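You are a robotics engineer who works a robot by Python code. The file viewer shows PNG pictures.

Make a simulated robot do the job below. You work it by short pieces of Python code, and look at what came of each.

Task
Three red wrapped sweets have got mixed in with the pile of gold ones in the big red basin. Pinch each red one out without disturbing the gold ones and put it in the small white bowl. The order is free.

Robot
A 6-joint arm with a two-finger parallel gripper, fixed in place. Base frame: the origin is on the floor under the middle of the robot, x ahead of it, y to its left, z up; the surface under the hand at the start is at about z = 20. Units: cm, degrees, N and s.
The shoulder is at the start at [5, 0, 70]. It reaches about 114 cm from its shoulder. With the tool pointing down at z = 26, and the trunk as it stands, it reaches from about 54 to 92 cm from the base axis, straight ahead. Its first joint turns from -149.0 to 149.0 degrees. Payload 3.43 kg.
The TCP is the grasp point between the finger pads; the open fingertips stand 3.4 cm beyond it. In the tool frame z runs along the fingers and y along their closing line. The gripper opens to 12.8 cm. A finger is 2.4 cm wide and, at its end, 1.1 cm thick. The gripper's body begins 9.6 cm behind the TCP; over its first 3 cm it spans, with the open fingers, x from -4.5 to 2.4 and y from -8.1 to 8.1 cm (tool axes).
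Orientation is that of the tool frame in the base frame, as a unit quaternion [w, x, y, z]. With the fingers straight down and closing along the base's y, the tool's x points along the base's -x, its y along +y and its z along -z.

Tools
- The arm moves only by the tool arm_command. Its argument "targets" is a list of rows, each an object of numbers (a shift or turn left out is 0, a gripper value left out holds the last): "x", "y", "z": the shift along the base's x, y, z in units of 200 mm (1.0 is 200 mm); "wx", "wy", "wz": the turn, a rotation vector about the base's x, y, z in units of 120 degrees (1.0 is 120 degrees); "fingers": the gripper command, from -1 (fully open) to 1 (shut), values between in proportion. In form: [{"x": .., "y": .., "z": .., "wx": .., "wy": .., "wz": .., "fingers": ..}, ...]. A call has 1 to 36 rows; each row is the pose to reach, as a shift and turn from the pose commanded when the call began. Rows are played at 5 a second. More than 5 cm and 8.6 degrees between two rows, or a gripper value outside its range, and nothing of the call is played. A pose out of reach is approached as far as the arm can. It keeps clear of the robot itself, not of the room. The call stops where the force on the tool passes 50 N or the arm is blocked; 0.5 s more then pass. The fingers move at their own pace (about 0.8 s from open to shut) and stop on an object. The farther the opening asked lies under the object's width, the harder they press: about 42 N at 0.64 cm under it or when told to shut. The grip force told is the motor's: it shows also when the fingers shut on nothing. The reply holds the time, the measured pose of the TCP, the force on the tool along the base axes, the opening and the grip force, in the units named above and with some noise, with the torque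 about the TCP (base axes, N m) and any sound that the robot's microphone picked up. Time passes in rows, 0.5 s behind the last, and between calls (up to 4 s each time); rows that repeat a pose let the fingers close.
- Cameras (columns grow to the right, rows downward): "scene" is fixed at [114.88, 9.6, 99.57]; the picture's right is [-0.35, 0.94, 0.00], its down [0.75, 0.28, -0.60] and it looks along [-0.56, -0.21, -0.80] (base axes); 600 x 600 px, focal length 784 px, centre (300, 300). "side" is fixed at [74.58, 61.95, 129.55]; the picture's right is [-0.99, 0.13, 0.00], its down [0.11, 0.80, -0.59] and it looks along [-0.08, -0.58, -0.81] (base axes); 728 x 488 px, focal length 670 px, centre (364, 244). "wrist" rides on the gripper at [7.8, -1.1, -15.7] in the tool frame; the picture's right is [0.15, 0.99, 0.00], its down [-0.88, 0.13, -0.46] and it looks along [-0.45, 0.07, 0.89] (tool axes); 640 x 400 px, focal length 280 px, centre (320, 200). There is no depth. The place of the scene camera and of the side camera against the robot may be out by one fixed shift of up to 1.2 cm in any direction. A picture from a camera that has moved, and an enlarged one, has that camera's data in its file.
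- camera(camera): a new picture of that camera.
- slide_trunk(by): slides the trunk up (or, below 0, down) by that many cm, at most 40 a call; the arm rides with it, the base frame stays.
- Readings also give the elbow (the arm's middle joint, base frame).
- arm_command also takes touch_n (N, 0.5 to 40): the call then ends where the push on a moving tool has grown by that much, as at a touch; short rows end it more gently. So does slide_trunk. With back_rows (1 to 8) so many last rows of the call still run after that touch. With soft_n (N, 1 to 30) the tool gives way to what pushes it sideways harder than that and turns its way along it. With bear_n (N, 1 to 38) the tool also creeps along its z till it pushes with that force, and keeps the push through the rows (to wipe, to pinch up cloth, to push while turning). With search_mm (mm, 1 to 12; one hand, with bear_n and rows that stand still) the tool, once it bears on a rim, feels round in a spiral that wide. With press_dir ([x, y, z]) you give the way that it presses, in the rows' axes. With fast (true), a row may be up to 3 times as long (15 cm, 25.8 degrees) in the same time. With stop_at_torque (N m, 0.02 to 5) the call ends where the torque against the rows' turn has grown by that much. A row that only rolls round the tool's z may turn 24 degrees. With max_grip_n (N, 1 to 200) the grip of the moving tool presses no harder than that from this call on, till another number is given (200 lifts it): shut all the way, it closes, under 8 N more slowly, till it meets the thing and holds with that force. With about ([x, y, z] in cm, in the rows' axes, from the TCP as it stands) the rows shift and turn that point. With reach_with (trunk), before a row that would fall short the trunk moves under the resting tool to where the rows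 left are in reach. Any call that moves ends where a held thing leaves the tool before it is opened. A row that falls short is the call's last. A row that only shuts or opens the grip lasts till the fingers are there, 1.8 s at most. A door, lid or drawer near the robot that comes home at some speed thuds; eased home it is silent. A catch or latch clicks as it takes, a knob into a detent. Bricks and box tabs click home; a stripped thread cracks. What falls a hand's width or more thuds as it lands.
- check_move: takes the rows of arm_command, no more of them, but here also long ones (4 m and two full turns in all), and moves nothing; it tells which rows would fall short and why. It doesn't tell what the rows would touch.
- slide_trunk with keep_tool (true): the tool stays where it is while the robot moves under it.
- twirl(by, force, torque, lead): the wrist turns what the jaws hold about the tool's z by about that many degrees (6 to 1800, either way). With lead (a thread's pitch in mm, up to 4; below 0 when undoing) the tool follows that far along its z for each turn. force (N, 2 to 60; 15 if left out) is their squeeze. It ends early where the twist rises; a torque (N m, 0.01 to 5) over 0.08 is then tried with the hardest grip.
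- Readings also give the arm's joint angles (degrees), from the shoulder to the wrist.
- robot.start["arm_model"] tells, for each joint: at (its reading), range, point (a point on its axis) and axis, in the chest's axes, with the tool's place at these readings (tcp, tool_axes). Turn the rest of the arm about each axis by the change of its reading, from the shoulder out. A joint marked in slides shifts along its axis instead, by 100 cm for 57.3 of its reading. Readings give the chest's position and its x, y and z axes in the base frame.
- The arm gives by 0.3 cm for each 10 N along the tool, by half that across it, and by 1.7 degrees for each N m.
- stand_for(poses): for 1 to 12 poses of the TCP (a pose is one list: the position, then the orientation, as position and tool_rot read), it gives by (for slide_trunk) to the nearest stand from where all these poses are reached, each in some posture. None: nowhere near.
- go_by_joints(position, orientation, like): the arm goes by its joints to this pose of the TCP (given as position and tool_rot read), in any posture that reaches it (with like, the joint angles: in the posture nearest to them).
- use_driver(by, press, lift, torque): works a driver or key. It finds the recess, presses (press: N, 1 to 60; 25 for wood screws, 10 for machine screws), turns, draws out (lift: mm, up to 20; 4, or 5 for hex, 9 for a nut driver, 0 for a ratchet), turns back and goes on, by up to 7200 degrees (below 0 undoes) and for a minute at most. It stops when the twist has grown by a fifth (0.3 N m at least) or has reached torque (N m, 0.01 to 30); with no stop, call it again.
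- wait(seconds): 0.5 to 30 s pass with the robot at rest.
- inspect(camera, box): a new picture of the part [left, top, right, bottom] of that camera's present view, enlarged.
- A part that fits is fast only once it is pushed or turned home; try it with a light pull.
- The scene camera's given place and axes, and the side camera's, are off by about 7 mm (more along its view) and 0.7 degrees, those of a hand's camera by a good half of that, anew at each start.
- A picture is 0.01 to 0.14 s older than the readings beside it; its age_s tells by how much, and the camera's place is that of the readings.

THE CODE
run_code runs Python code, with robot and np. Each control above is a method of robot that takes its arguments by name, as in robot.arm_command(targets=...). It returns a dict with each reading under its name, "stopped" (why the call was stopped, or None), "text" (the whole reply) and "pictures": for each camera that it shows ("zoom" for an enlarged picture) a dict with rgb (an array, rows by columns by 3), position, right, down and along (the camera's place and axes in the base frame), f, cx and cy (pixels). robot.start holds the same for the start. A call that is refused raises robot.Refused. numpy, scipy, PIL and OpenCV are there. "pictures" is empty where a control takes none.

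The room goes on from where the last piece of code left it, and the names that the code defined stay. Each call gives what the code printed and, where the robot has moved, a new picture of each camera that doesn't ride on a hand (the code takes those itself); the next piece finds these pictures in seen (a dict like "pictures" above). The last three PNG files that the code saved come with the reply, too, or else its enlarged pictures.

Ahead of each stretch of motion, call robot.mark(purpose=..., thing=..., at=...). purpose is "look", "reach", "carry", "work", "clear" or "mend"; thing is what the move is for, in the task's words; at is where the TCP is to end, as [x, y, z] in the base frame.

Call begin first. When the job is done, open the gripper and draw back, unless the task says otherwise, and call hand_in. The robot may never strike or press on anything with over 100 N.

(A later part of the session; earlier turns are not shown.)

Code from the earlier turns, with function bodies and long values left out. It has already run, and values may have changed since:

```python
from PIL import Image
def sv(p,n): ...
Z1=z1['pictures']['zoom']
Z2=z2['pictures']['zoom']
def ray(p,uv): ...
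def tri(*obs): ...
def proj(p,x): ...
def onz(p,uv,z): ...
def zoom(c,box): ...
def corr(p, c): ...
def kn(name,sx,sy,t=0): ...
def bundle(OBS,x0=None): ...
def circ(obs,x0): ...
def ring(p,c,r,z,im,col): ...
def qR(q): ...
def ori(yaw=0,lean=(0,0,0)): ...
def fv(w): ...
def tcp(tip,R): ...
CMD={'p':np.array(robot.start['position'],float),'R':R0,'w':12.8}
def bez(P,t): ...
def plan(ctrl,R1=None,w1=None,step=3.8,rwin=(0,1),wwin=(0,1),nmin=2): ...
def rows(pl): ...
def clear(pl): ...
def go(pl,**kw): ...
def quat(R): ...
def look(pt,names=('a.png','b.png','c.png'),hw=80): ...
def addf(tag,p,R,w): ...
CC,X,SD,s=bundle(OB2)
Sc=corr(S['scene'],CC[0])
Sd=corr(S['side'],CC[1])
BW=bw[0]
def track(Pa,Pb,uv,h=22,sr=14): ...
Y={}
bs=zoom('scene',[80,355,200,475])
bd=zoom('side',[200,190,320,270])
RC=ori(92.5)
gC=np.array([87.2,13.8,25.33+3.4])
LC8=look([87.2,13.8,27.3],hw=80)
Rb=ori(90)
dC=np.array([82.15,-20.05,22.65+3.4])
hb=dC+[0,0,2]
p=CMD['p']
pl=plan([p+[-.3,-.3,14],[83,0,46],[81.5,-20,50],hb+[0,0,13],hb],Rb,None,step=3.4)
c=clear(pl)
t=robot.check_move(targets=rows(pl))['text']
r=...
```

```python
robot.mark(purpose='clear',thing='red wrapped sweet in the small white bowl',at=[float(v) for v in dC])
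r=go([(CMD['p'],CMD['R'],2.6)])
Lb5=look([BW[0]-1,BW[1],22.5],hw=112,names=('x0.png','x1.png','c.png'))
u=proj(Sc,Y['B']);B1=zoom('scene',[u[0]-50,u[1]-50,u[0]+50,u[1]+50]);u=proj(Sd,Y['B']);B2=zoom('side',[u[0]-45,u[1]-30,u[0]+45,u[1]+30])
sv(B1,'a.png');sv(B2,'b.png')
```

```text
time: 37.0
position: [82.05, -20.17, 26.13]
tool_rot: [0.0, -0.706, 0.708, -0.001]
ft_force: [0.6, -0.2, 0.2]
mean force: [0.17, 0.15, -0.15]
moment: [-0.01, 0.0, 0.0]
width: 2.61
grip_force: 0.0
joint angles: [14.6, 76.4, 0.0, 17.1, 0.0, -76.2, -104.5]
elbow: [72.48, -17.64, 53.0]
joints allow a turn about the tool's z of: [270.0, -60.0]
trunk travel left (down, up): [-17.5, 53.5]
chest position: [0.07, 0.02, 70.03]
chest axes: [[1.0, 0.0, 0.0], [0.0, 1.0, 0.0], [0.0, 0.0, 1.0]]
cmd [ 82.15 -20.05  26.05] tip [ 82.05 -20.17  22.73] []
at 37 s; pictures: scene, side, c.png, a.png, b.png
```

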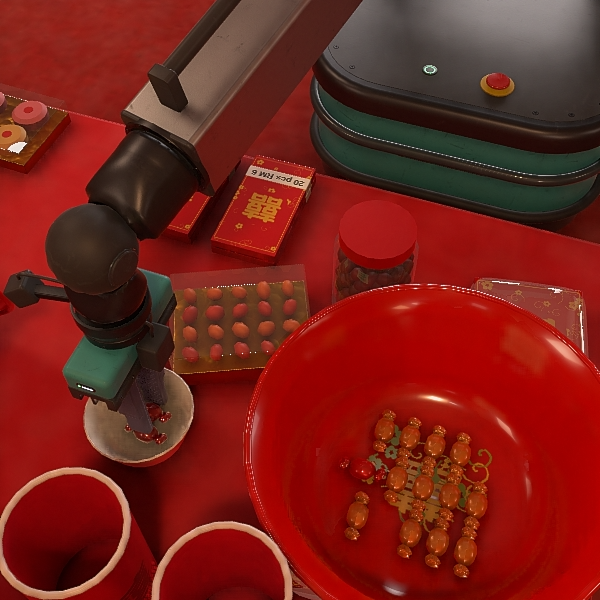

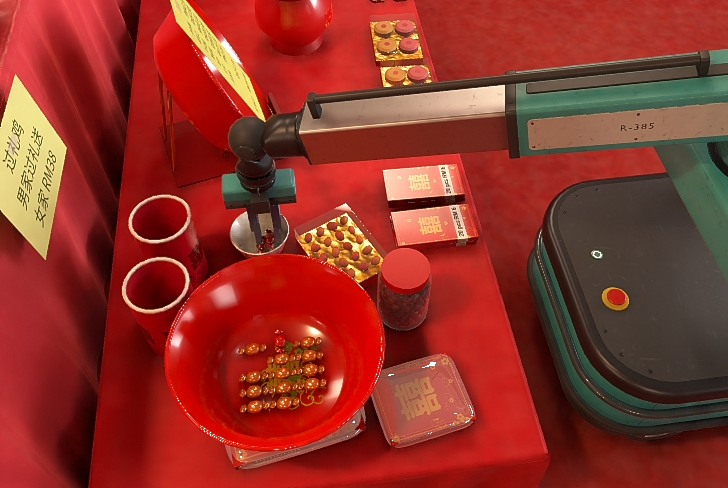

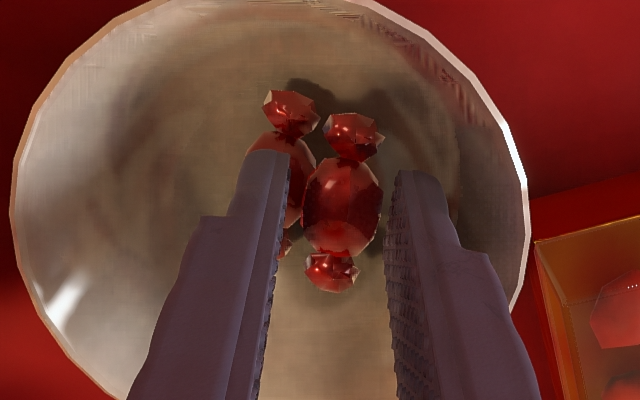

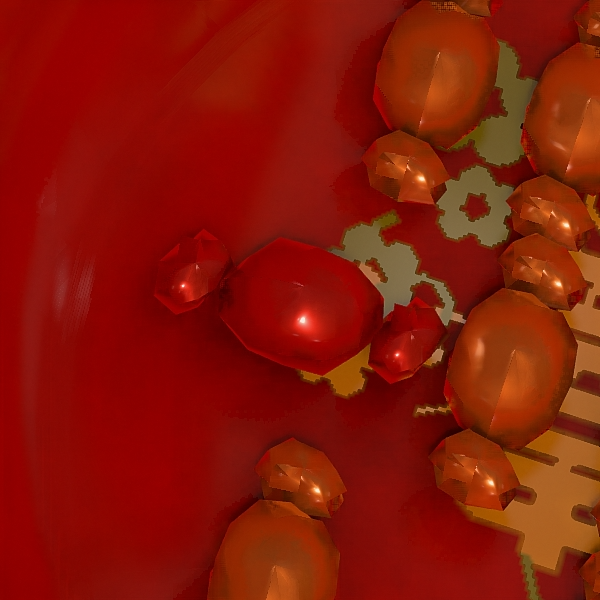

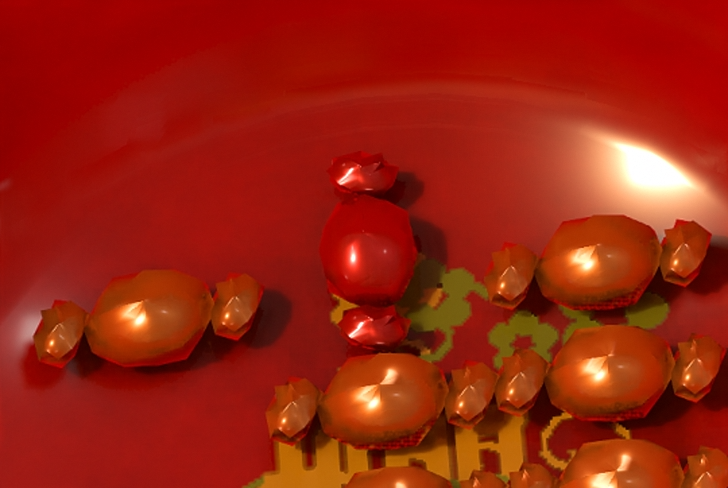

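```python
a,b=corr(B1,CC[0]),corr(B2,CC[1])
for k,u,v in(('B',(301,306),(368,251)),('Be1',(192,271),(363,173)),('Be2',(408,341),(374,326)),('g0e',(301,477),(237,305)),('g1e',(406,168),(510,275))): print(k,*tri((a,u),(b,v)))
for k,v in(('g0 tip',(262,298)),('B+',(321,256)),('B-',(417,250)),('g1 tip',(485,279))): print(k,onz(b,v,24.12))
RB=ori(90);gB=np.array([81.13,3.05,23.7+3.4]);hB=gB+[0,0,2.2];p=CMD['p']
pl=plan([p+[0,0,14],[81.5,-20,49],[81,-7,47],hB+[0,0,16],hB],RB,None,step=3.8)
c=clear(pl);print(len(pl),c);t=robot.check_move(targets=rows(pl))['text'];print(t)
assert c['basin']>2.5 and c['cup1']>3 and c['cup2']>3 and 'every row' in t
robot.mark(purpose='reach',thing='last red wrapped sweet between the gold ones',at=[float(v) for v in gB])
r=go(pl);rB=r;LB=look(Y['B']+[0,0,.5],hw=72)
```

```text
B [81.17  3.85 24.09] [0.01, 0.01]
Be1 [81.17  1.9  24.07] [0.02, 0.02]
Be2 [81.16  5.74 24.11] [0.03, 0.03]
g0e [84.08  4.76 24.02] [0.0, 0.0]
g1e [78.11  4.83 24.08] [0.01, 0.01]
g0 tip [83.52  4.71 24.12]
B+ [82.19  3.85 24.12]
B- [80.09  3.98 24.12]
g1 tip [78.67  4.89 24.12]
17 {'basin': 4.8, 'cup1': 3.8, 'cup2': 5.6, 'bowl': 1.6, 'jar': 12.0}
every row is in reach
time: 40.9
position: [81.03, 2.92, 29.35]
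tool_rot: [0.0, -0.706, 0.708, -0.001]
ft_force: [0.9, 0.3, -0.8]
moment: [0.02, -0.01, 0.01]
width: 2.61
grip_force: 0.0
joint angles: [-2.3, 78.1, 0.0, 14.7, 0.0, -77.9, -87.6]
elbow: [71.36, 2.73, 55.85]
joints allow a turn about the tool's z of: [260.0, -80.0]
trunk travel left (down, up): [-17.5, 53.5]
chest position: [0.06, 0.02, 70.03]
chest axes: [[1.0, 0.0, 0.0001], [0.0, 1.0, 0.0], [-0.0001, 0.0, 1.0]]
cmd [81.13  3.05 29.3 ] tip [81.03  2.92 25.95] []
at 41 s; pictures: scene, side, a.png, b.png, c.png
```

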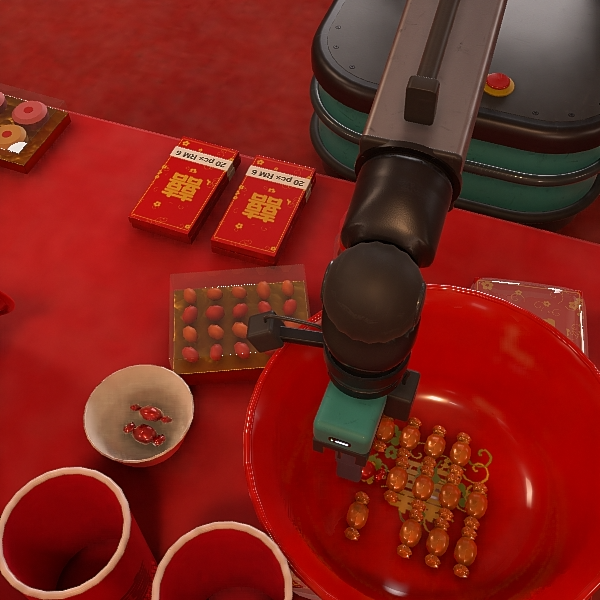

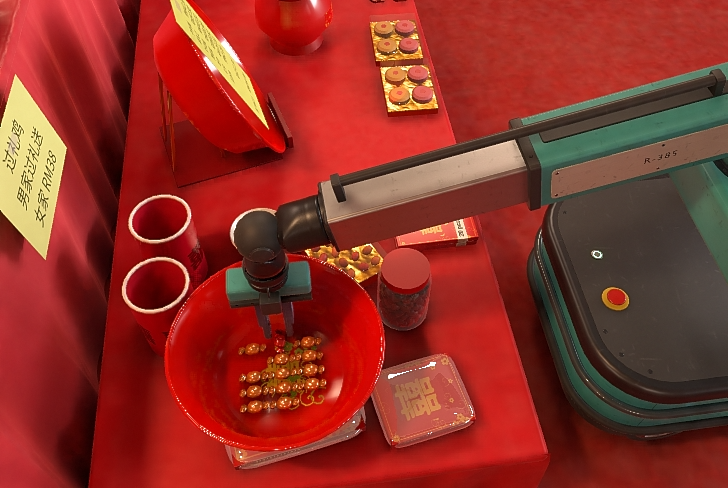

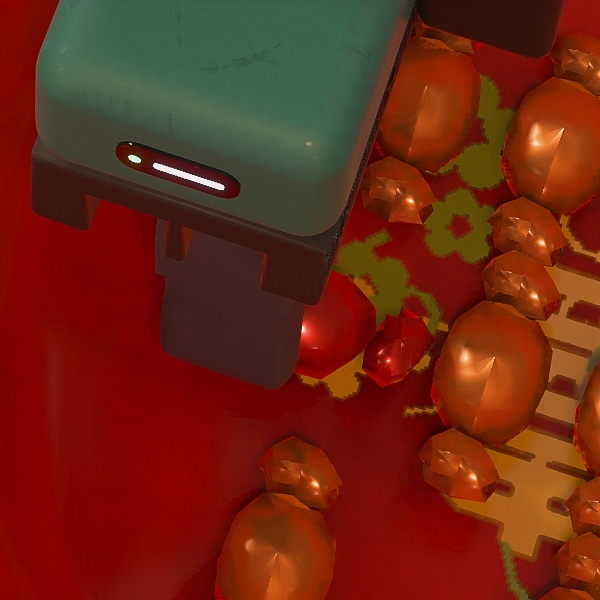

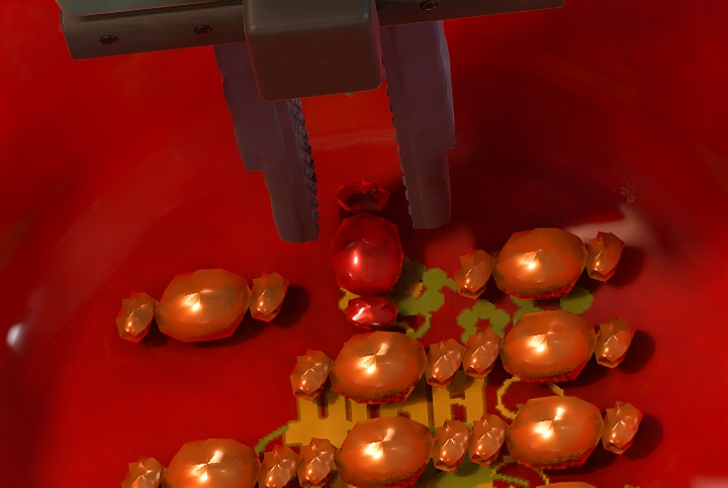

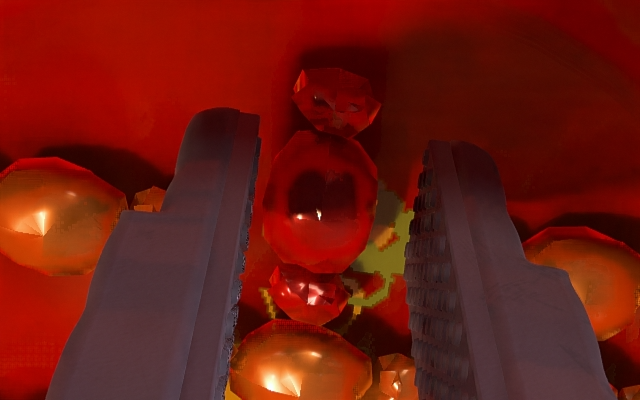

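```python
sc,sd,w=[corr(LB[i],CC[i]) for i in range(3)]
Rm=qR(rB['tool_rot'])
pw=LB[2]['position']-Rm.apply([7.8,-1.1,-15.7])
print('tcp by wrist pic',pw)
for k,uv in(('B',(320,202)),('Be1',(337,102)),('Be2',(309,294))):
    x=onz(w,uv,24.11);print(k,x,Rm.inv().apply(x-pw))
w8=corr(LC8[2],CC[2]);R8=qR([0.003,0.721,-0.693,0.002]);p8=LC8[2]['position']-R8.apply([7.8,-1.1,-15.7])
print('held',R8.inv().apply(onz(w8,(326,218),p8[2]-2.95)-p8))
for uv in((259,115),(429,140),(405,272)): print('tipcorner',Rm.inv().apply(onz(w,uv,pw[2]-3.4)-pw))
for uv in((279,241),(318,240),(413,229),(451,224)): print('side tip',onz(sd,uv,25.95))
print('outer corner',*tri((sd,(279,242)),(sc,(285,392))))
print(onz(sc,(285,392),25.95),onz(sc,(160,352),25.95))
```

```text
tcp by wrist pic [80.97  3.08 29.47]
B [81.18  4.11 24.11] [-1.04 -0.2   5.36]
Be1 [81.15  2.18 24.11] [ 0.9  -0.17  5.36]
Be2 [81.13  6.02 24.11] [-2.94 -0.14  5.35]
held [-0.07 -0.04  2.95]
tipcorner [ 1.14 -1.47  3.4 ]
tipcorner [1.13 1.31 3.4 ]
tipcorner [-1.28  1.33  3.4 ]
side tip [83.53  4.07 25.95]
side tip [82.41  4.18 25.95]
side tip [79.68  4.18 25.95]
side tip [78.58  4.16 25.95]
outer corner [83.53  4.16 26.03] [0.01, 0.01]
[83.51  4.16 25.95] [83.53  1.79 25.95]
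at 41 s; pictures: none, as the robot has not moved
```

```python
gB=CMD['p']+[.09,0.0,-2.3]
r=go(plan([CMD['p']+[.09,0,-.5],gB],RB,None,step=.5),touch_n=1.5)
LB2=look(Y['B']+[0,0,.5],hw=72)
```

```text
time: 42.4
position: [81.07, 3.0, 27.05]
tool_rot: [0.0, -0.706, 0.708, -0.001]
ft_force: [-0.1, 0.0, -0.3]
moment: [0.01, 0.0, 0.01]
width: 2.61
grip_force: 0.1
joint angles: [-2.3, 76.5, 0.0, 15.1, 0.0, -76.3, -87.6]
elbow: [71.25, 2.62, 53.99]
joints allow a turn about the tool's z of: [260.0, -80.0]
trunk travel left (down, up): [-17.5, 53.5]
chest position: [0.07, 0.02, 70.03]
chest axes: [[1.0, 0.0, 0.0], [0.0, 1.0, 0.0], [0.0, 0.0, 1.0]]
cmd [81.22  3.05 27.  ] tip [81.07  3.   23.65] []
at 42 s; pictures: scene, side, a.png, b.png, c.png
```

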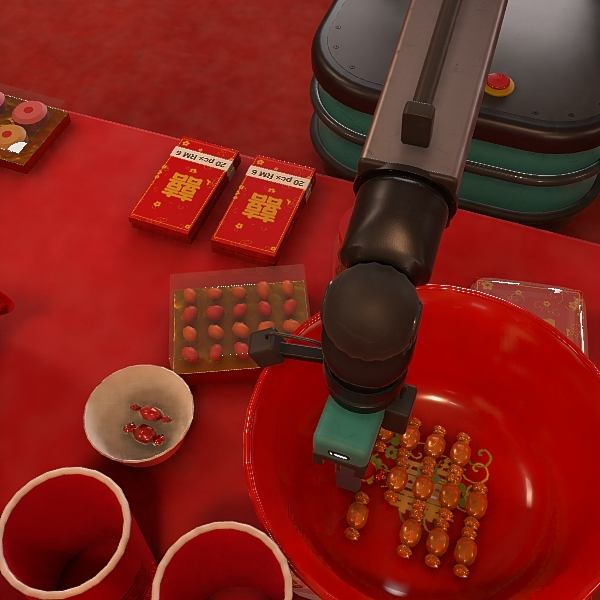

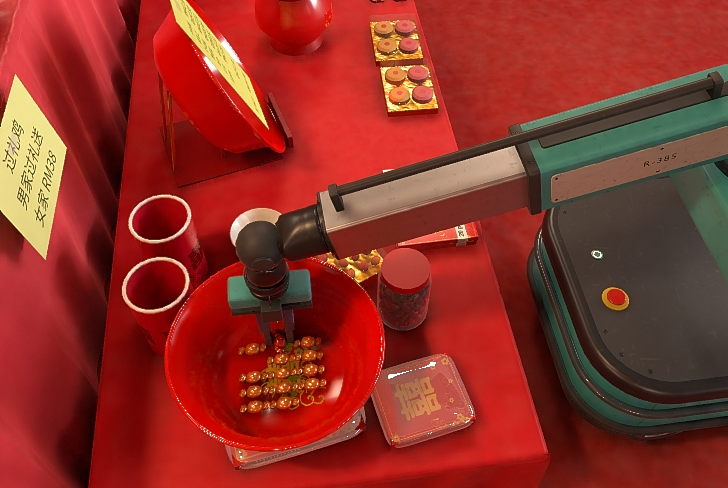

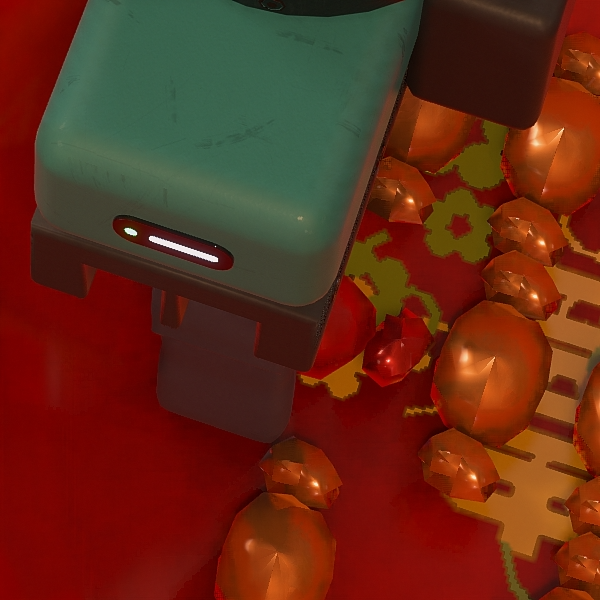

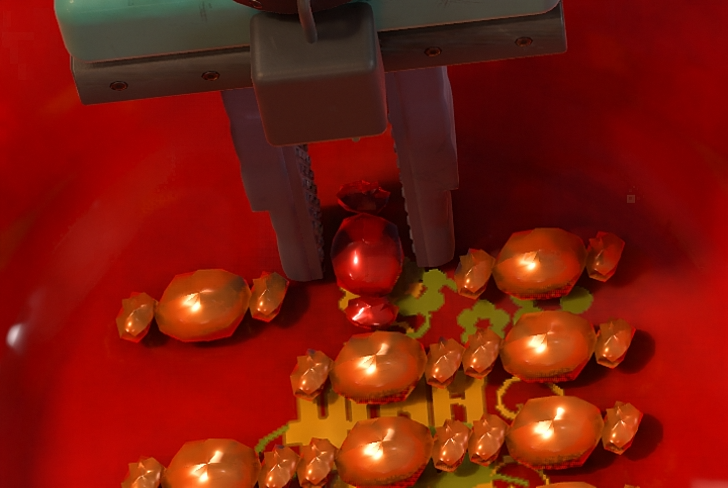

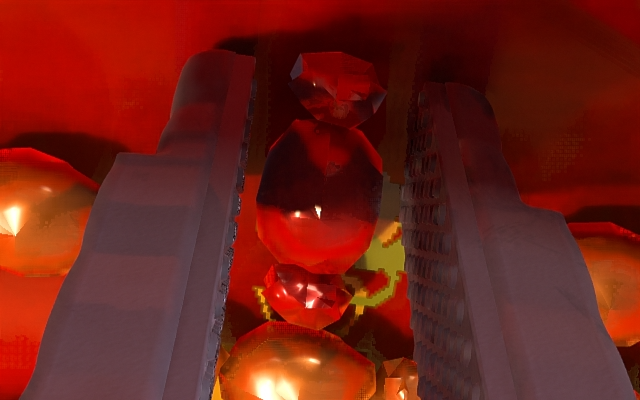

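```python
r=go([(CMD['p'],CMD['R'],0.0)],max_grip_n=18)
LB3=look(Y['B']+[0,0,.5],hw=72)
if 1.95<r['width']<2.3 and r['grip_force']>11:
    robot.mark(purpose='carry',thing='last red wrapped sweet to the small white bowl',at=[83.5,-20.8,26.5])
    r=go(plan([gB+[0,-.1,2.0]],RB,None,step=.7))
    LB4=look(Y['B']+[0,0,2],hw=72)
bs=zoom('scene',[80,355,200,475]);bd=zoom('side',[200,190,320,270])
sv(bs,'a.png')
```

```text
time: 43.2
position: [81.07, 3.01, 27.04]
tool_rot: [0.0, -0.706, 0.708, -0.001]
ft_force: [-0.8, 0.4, 0.6]
mean force: [0.41, -0.13, 0.4]
moment: [-0.02, 0.0, 0.0]
width: 2.09
grip_force: 15.7
joint angles: [-2.3, 76.4, 0.0, 15.1, 0.0, -76.3, -87.6]
elbow: [71.25, 2.62, 53.99]
joints allow a turn about the tool's z of: [260.0, -80.0]
trunk travel left (down, up): [-17.5, 53.5]
chest position: [0.06, 0.02, 70.03]
chest axes: [[1.0, 0.0, 0.0001], [0.0, 1.0, 0.0], [-0.0001, 0.0, 1.0]]
cmd [81.22  3.05 27.  ] tip [81.07  3.01 23.64] []
time: 44.3
position: [81.18, 2.79, 29.09]
tool_rot: [0.0, -0.706, 0.708, -0.001]
ft_force: [0.2, -0.2, 0.9]
moment: [-0.03, -0.01, 0.02]
width: 2.09
grip_force: 16.0
joint angles: [-2.2, 77.9, 0.0, 14.8, 0.0, -77.7, -87.7]
elbow: [71.67, 2.66, 55.9]
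joints allow a turn about the tool's z of: [260.0, -80.0]
trunk travel left (down, up): [-17.5, 53.5]
chest position: [0.07, 0.02, 70.03]
chest axes: [[1.0, 0.0, 0.0001], [0.0, 1.0, 0.0], [-0.0001, 0.0, 1.0]]
cmd [81.22  2.95 29.  ] tip [81.18  2.79 25.69] []
at 44 s; pictures: scene, side, b.png, c.png, a.png
```

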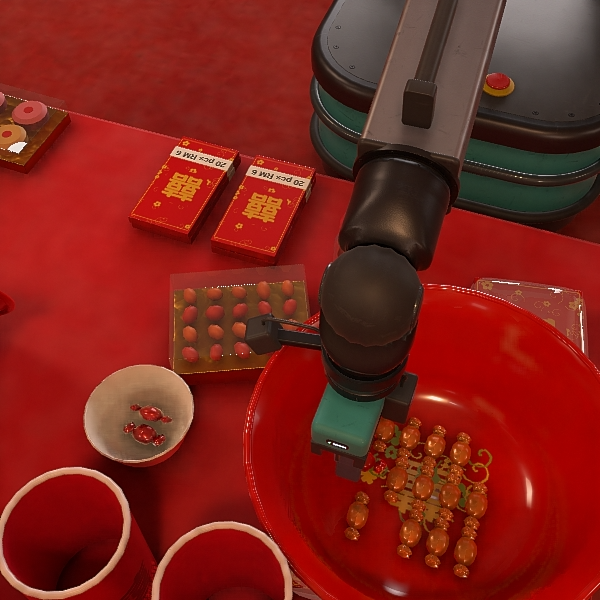

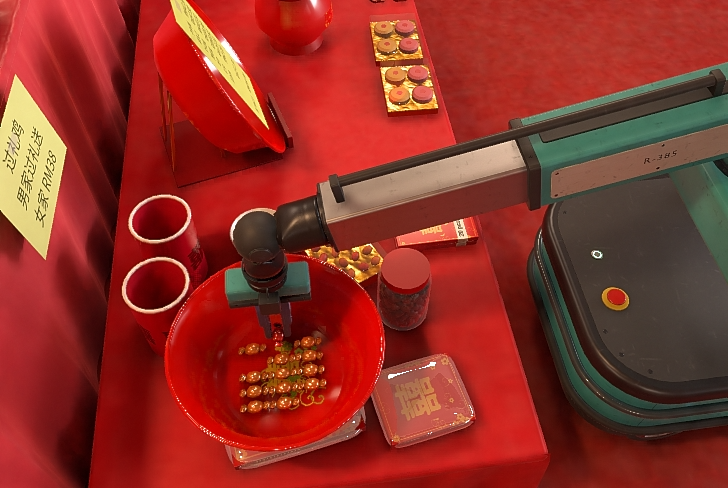

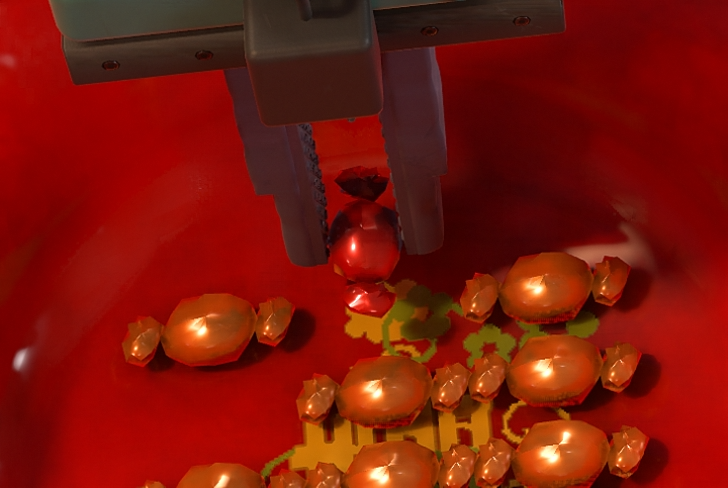

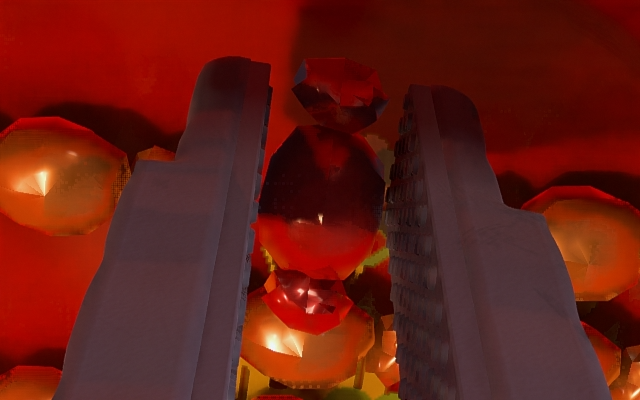

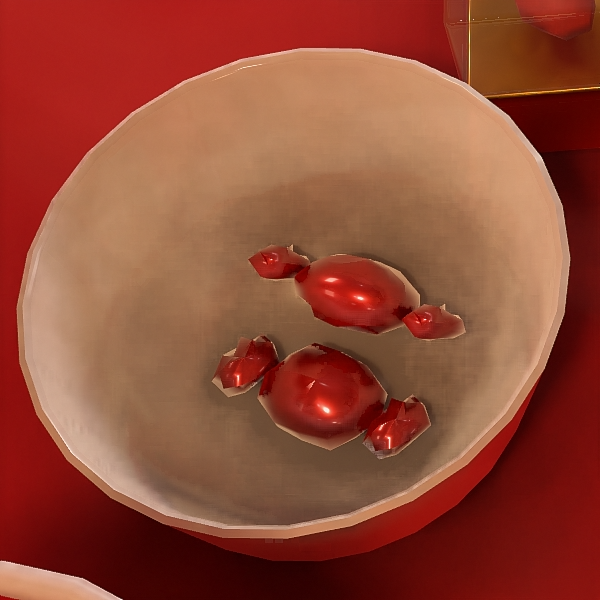

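```python
print(onz(corr(bs,CC[0]),(323,397),21.12),onz(corr(bs,CC[0]),(357,293),21.5))
print('cup1',circ([(Sc,[(0,520),(30,481),(75,467),(115,483),(131,520),(115,570),(70,597),(10,590)]),(Sd,[(128,222),(140,201),(165,194),(191,213),(183,233),(155,244)])],[97,-17,35,5]))
dB=np.array([84.95,-20.5,22.75+3.4]);hb=dB+[-.7,0,2.2];p=CMD['p']
pl=plan([p+[0,0,14],[81.3,-6,47],[82,-20.5,49],hb+[-1.2,0,12],hb],Rb,None,step=3.3)
c=clear(pl);print(len(pl),c);t=robot.check_move(targets=rows(pl))['text'];print(t)
assert c['basin']>2.5 and c['cup1']>2 and c['cup2']>3 and 'every row' in t
robot.mark(purpose='carry',thing='last red wrapped sweet to the small white bowl',at=[float(v) for v in dB])
r=go(pl)
if not r['stopped'] and r['grip_force']>8:
    r=go(plan([dB],Rb,None,step=.8),touch_n=2)
Lb6=look([BW[0]+1,BW[1],22.5],hw=112)
```

```text
[ 83.97 -20.05  21.12] [ 81.57 -20.33  21.5 ]
cup1 (array([100.1 , -16.62,  36.6 ,   5.61]), np.float64(0.2238833688646329))
18 {'basin': 4.2, 'cup1': 2.0, 'cup2': 5.6, 'bowl': 2.1, 'jar': 12.2}
every row is in reach
Traceback (most recent call last):
  File "code34", line 7, in <module>
    assert c['basin']>2.5 and c['cup1']>2 and c['cup2']>3 and 'every row' in t
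           ^^^^^^^^^^^^^^^^^^^^^^^^^^^^^^^^^^^^^^^^^^^^^^^^^^^^^^^^^^^^^^^^^^^
AssertionError
at 44 s; pictures: scene, side
```

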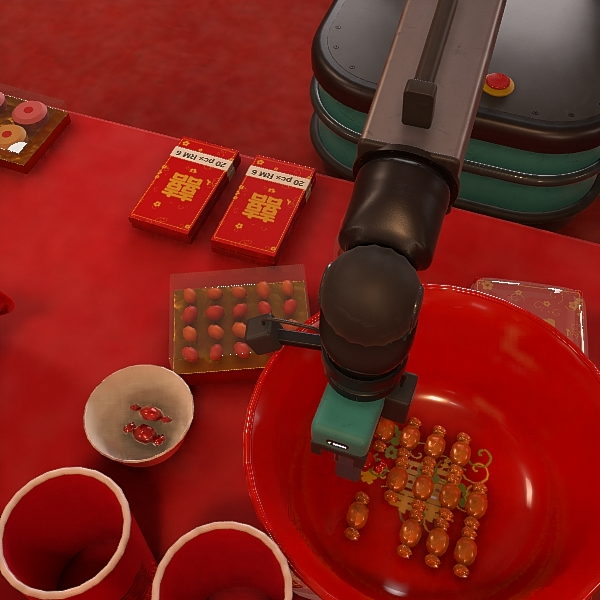

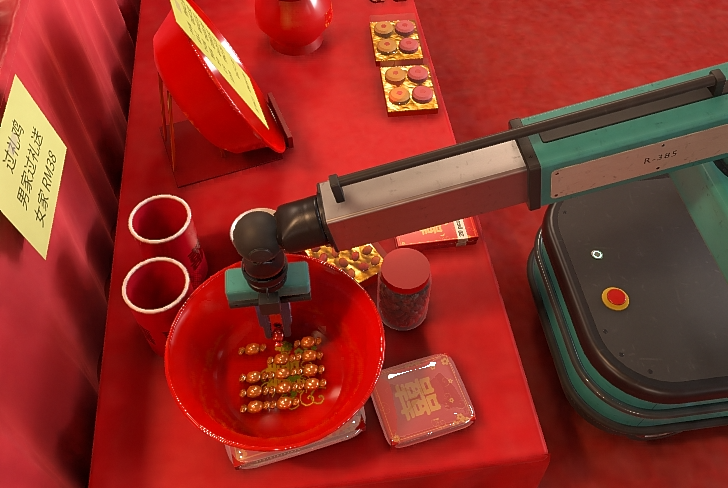

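```python
dB=np.array([82.95,-20.85,23.0+3.4]);hb=dB+[0,0,2];p=CMD['p']
pl=plan([p+[0,0,14],[81.3,-6,47],[82,-20.8,49],hb+[-.3,0,12],hb],Rb,None,step=3.3)
c=clear(pl);print(len(pl),c);t=robot.check_move(targets=rows(pl))['text'];print(t)
assert c['basin']>2.5 and c['cup1']>2 and c['cup2']>3 and 'every row' in t
robot.mark(purpose='carry',thing='last red wrapped sweet to the small white bowl',at=[float(v) for v in dB])
r=go(pl)
if not r['stopped'] and r['grip_force']>8:
    r=go(plan([dB],Rb,None,step=.8),touch_n=2)
Lb6=look([BW[0],BW[1],22.5],hw=112)
```

```text
18 {'basin': 4.2, 'cup1': 3.1, 'cup2': 5.6, 'bowl': 2.6, 'jar': 12.2}
every row is in reach
time: 48.3
position: [82.9, -20.81, 28.51]
tool_rot: [0.0, -0.706, 0.708, -0.001]
ft_force: [0.3, -1.0, -0.2]
moment: [0.01, 0.01, 0.01]
width: 2.09
grip_force: 15.6
joint angles: [15.0, 78.1, 0.0, 17.4, 0.0, -78.0, -104.9]
elbow: [73.47, -18.35, 55.22]
joints allow a turn about the tool's z of: [270.0, -60.0]
trunk travel left (down, up): [-17.5, 53.5]
chest position: [0.07, 0.02, 70.03]
chest axes: [[1.0, 0.0, 0.0], [0.0, 1.0, 0.0], [0.0, 0.0, 1.0]]
cmd [ 82.95 -20.85  28.4 ] tip [ 82.9  -20.81  25.11] []
time: 49.8
position: [83.01, -20.88, 27.11]
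tool_rot: [0.0, -0.706, 0.708, -0.001]
ft_force: [0.0, -0.2, 1.0]
moment: [0.01, -0.02, 0.03]
width: 2.09
grip_force: 15.5
joint angles: [15.0, 77.2, 0.0, 17.6, 0.0, -77.0, -104.9]
elbow: [73.32, -18.42, 54.03]
joints allow a turn about the tool's z of: [270.0, -60.0]
trunk travel left (down, up): [-17.5, 53.5]
chest position: [0.06, 0.02, 70.02]
chest axes: [[1.0, 0.0, 0.0001], [0.0, 1.0, 0.0], [-0.0001, 0.0, 1.0]]
stopped in row 4: the force on the tool changed by as much as was asked; the commanded pose now lies on the row's line, as far along as the tool got
cmd [ 83.01 -20.88  27.11] tip [ 83.01 -20.88  23.71] []
at 50 s; pictures: scene, side, a.png, b.png, c.png
```

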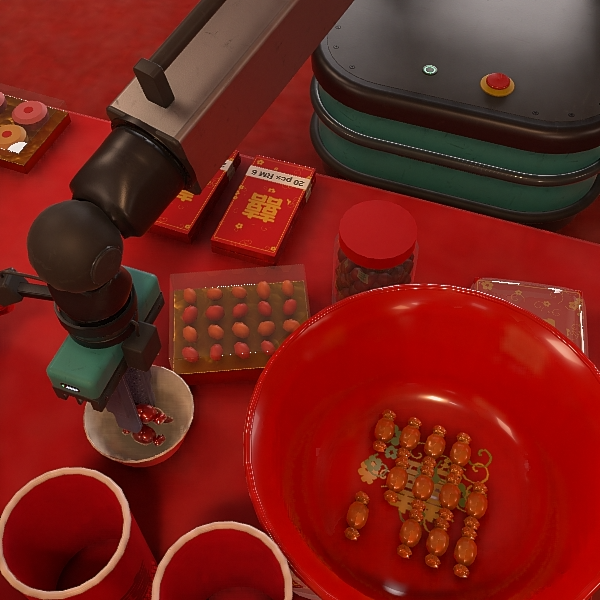

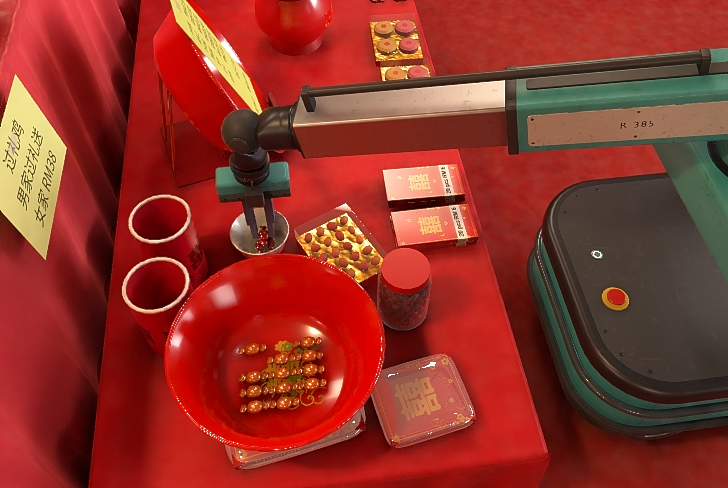

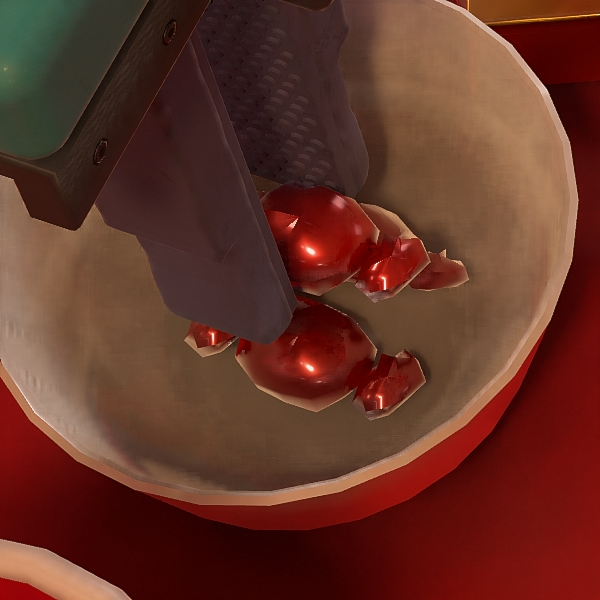

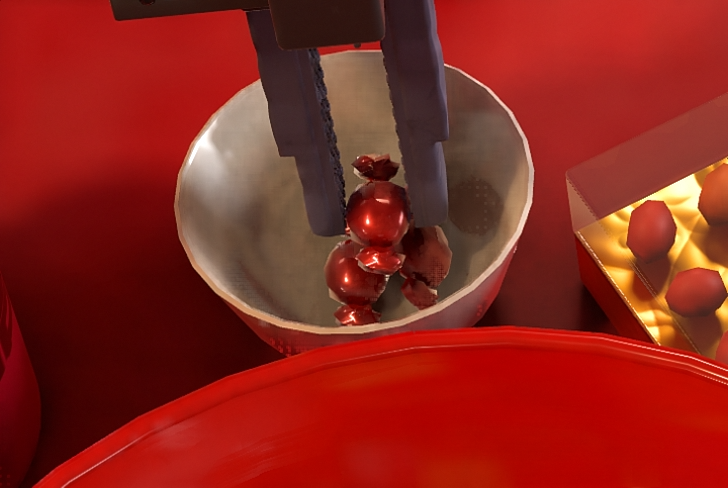

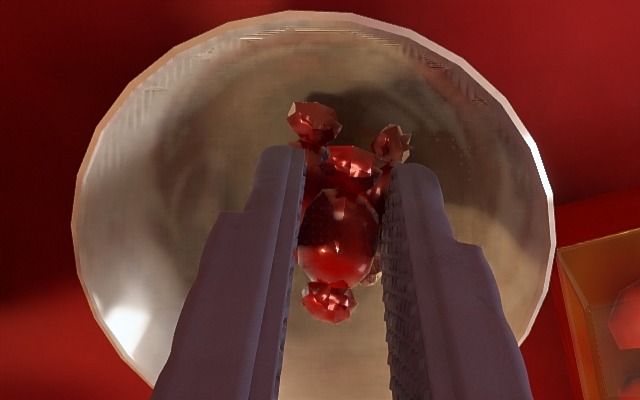

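```python
end=np.array([76.,-17.,47.])
robot.mark(purpose='clear',thing='small white bowl with the three red sweets',at=[float(v) for v in end])
r=go([(CMD['p'],CMD['R'],3.2)])
assert r['width']>2.9
p=CMD['p']
pl=plan([p+[0,0,10],p+[-2,.5,15],end],None,12.8,step=3.6,wwin=(.45,.95))
print(clear(pl))
r=go(pl)
F1=zoom('scene',[320,395,510,585]);F2=zoom('side',[220,315,360,425])
Image.fromarray(np.hstack([Z1['rgb'],F1['rgb']])).save('a.png')
Image.fromarray(np.hstack([Z2['rgb'],F2['rgb']])).save('b.png')
bs=zoom('scene',[70,345,210,485]);bd=zoom('side',[200,190,320,270])
Image.fromarray(np.hstack([bs['rgb'],np.pad(bd['rgb'],((0,112),(0,0),(0,0)))])).save('c.png')
```

```text
time: 50.5
position: [82.91, -20.86, 27.2]
tool_rot: [0.0, -0.706, 0.708, -0.001]
ft_force: [-0.1, -0.2, 0.0]
mean force: [0.06, 0.03, 0.66]
moment: [0.02, 0.01, 0.01]
width: 3.21
grip_force: 0.0
joint angles: [15.0, 77.2, 0.0, 17.5, 0.0, -77.0, -104.9]
elbow: [73.5, -18.45, 54.03]
joints allow a turn about the tool's z of: [270.0, -60.0]
trunk travel left (down, up): [-17.5, 53.5]
chest position: [0.07, 0.02, 70.03]
chest axes: [[1.0, 0.0, 0.0], [0.0, 1.0, 0.0], [0.0, 0.0, 1.0]]
cmd [ 83.01 -20.88  27.11] tip [ 82.91 -20.86  23.8 ] []
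{'basin': 9.6, 'cup1': 3.1, 'cup2': 10.6, 'bowl': 2.2, 'jar': 16.0}
time: 52.5
position: [75.96, -17.04, 47.08]
tool_rot: [0.002, -0.706, 0.708, -0.001]
ft_force: [-0.7, 1.4, -0.8]
moment: [0.02, -0.01, -0.02]
width: 12.75
grip_force: 0.0
joint angles: [13.5, 91.3, 0.0, 12.0, 0.1, -91.1, -103.4]
elbow: [66.14, -14.61, 71.4]
joints allow a turn about the tool's z of: [270.0, -60.0]
trunk travel left (down, up): [-17.5, 53.5]
chest position: [0.07, 0.02, 70.03]
chest axes: [[1.0, 0.0, 0.0], [0.0, 1.0, 0.0], [0.0, 0.0, 1.0]]
cmd [ 76. -17.  47.] tip [ 75.97 -17.04  43.68] []
at 53 s; pictures: scene, side, a.png, b.png, c.png
```

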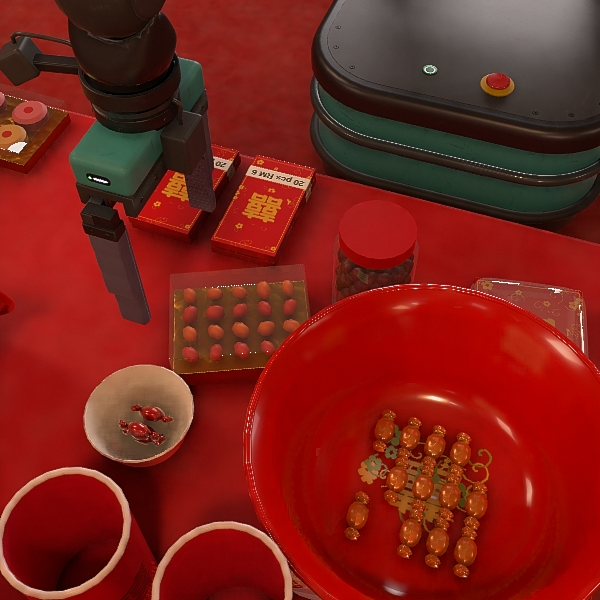

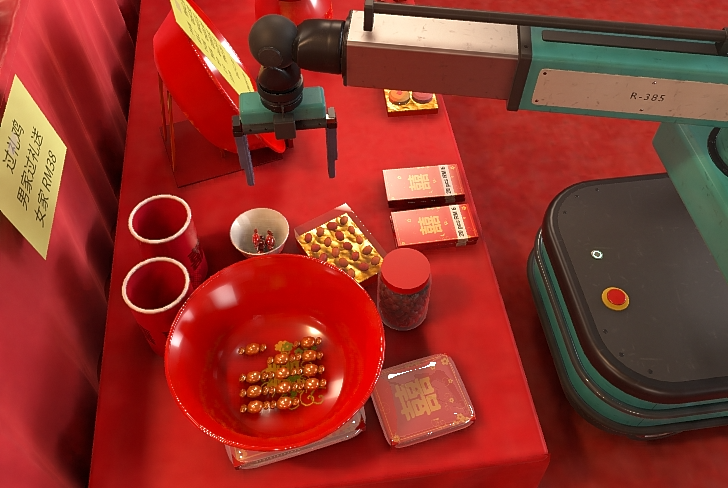

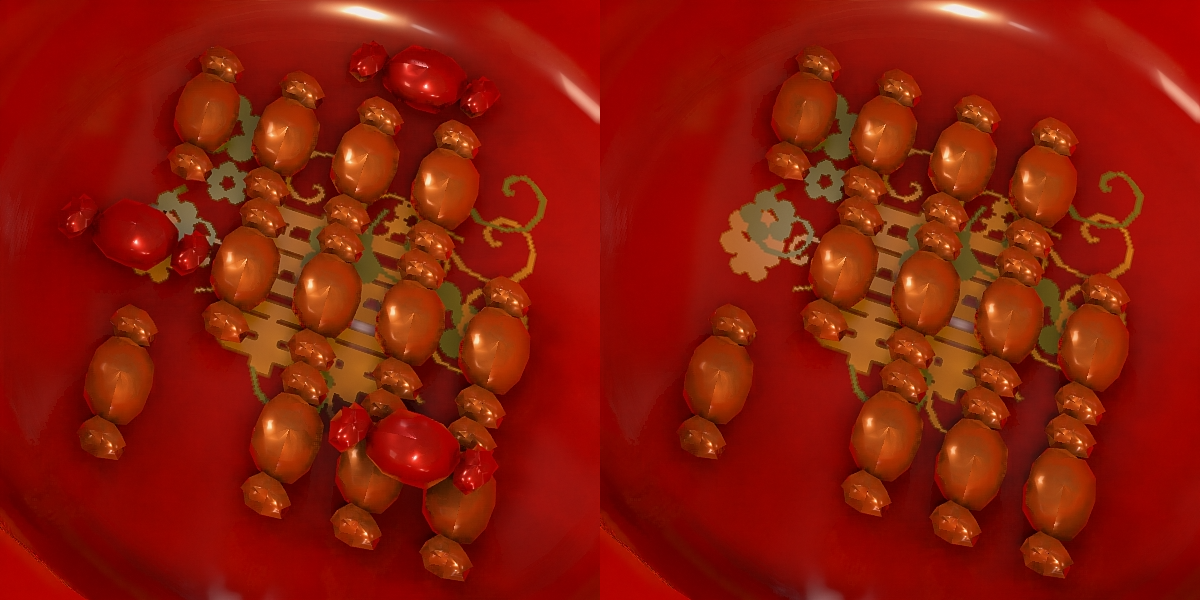

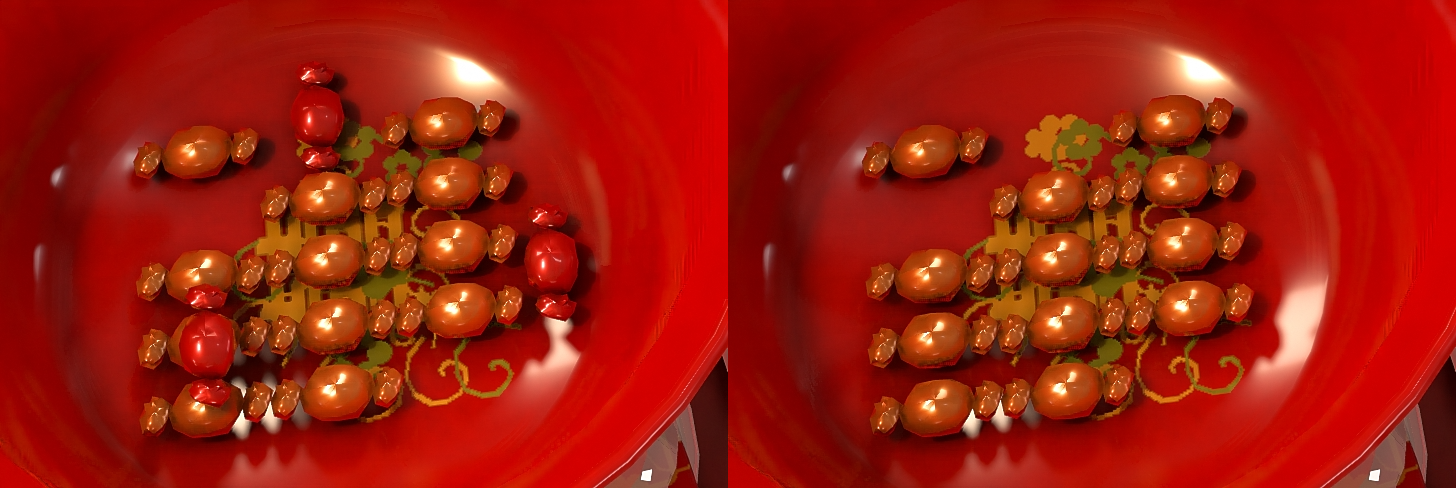

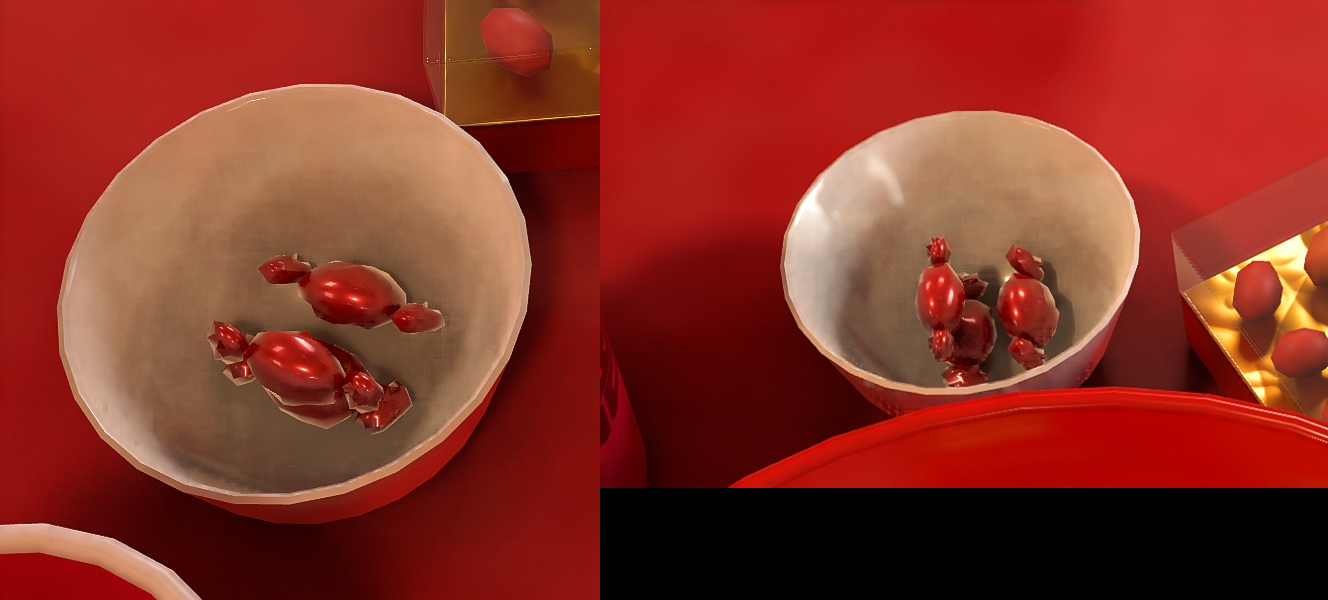

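Request:
hand_in()

```text
Handed in.
```

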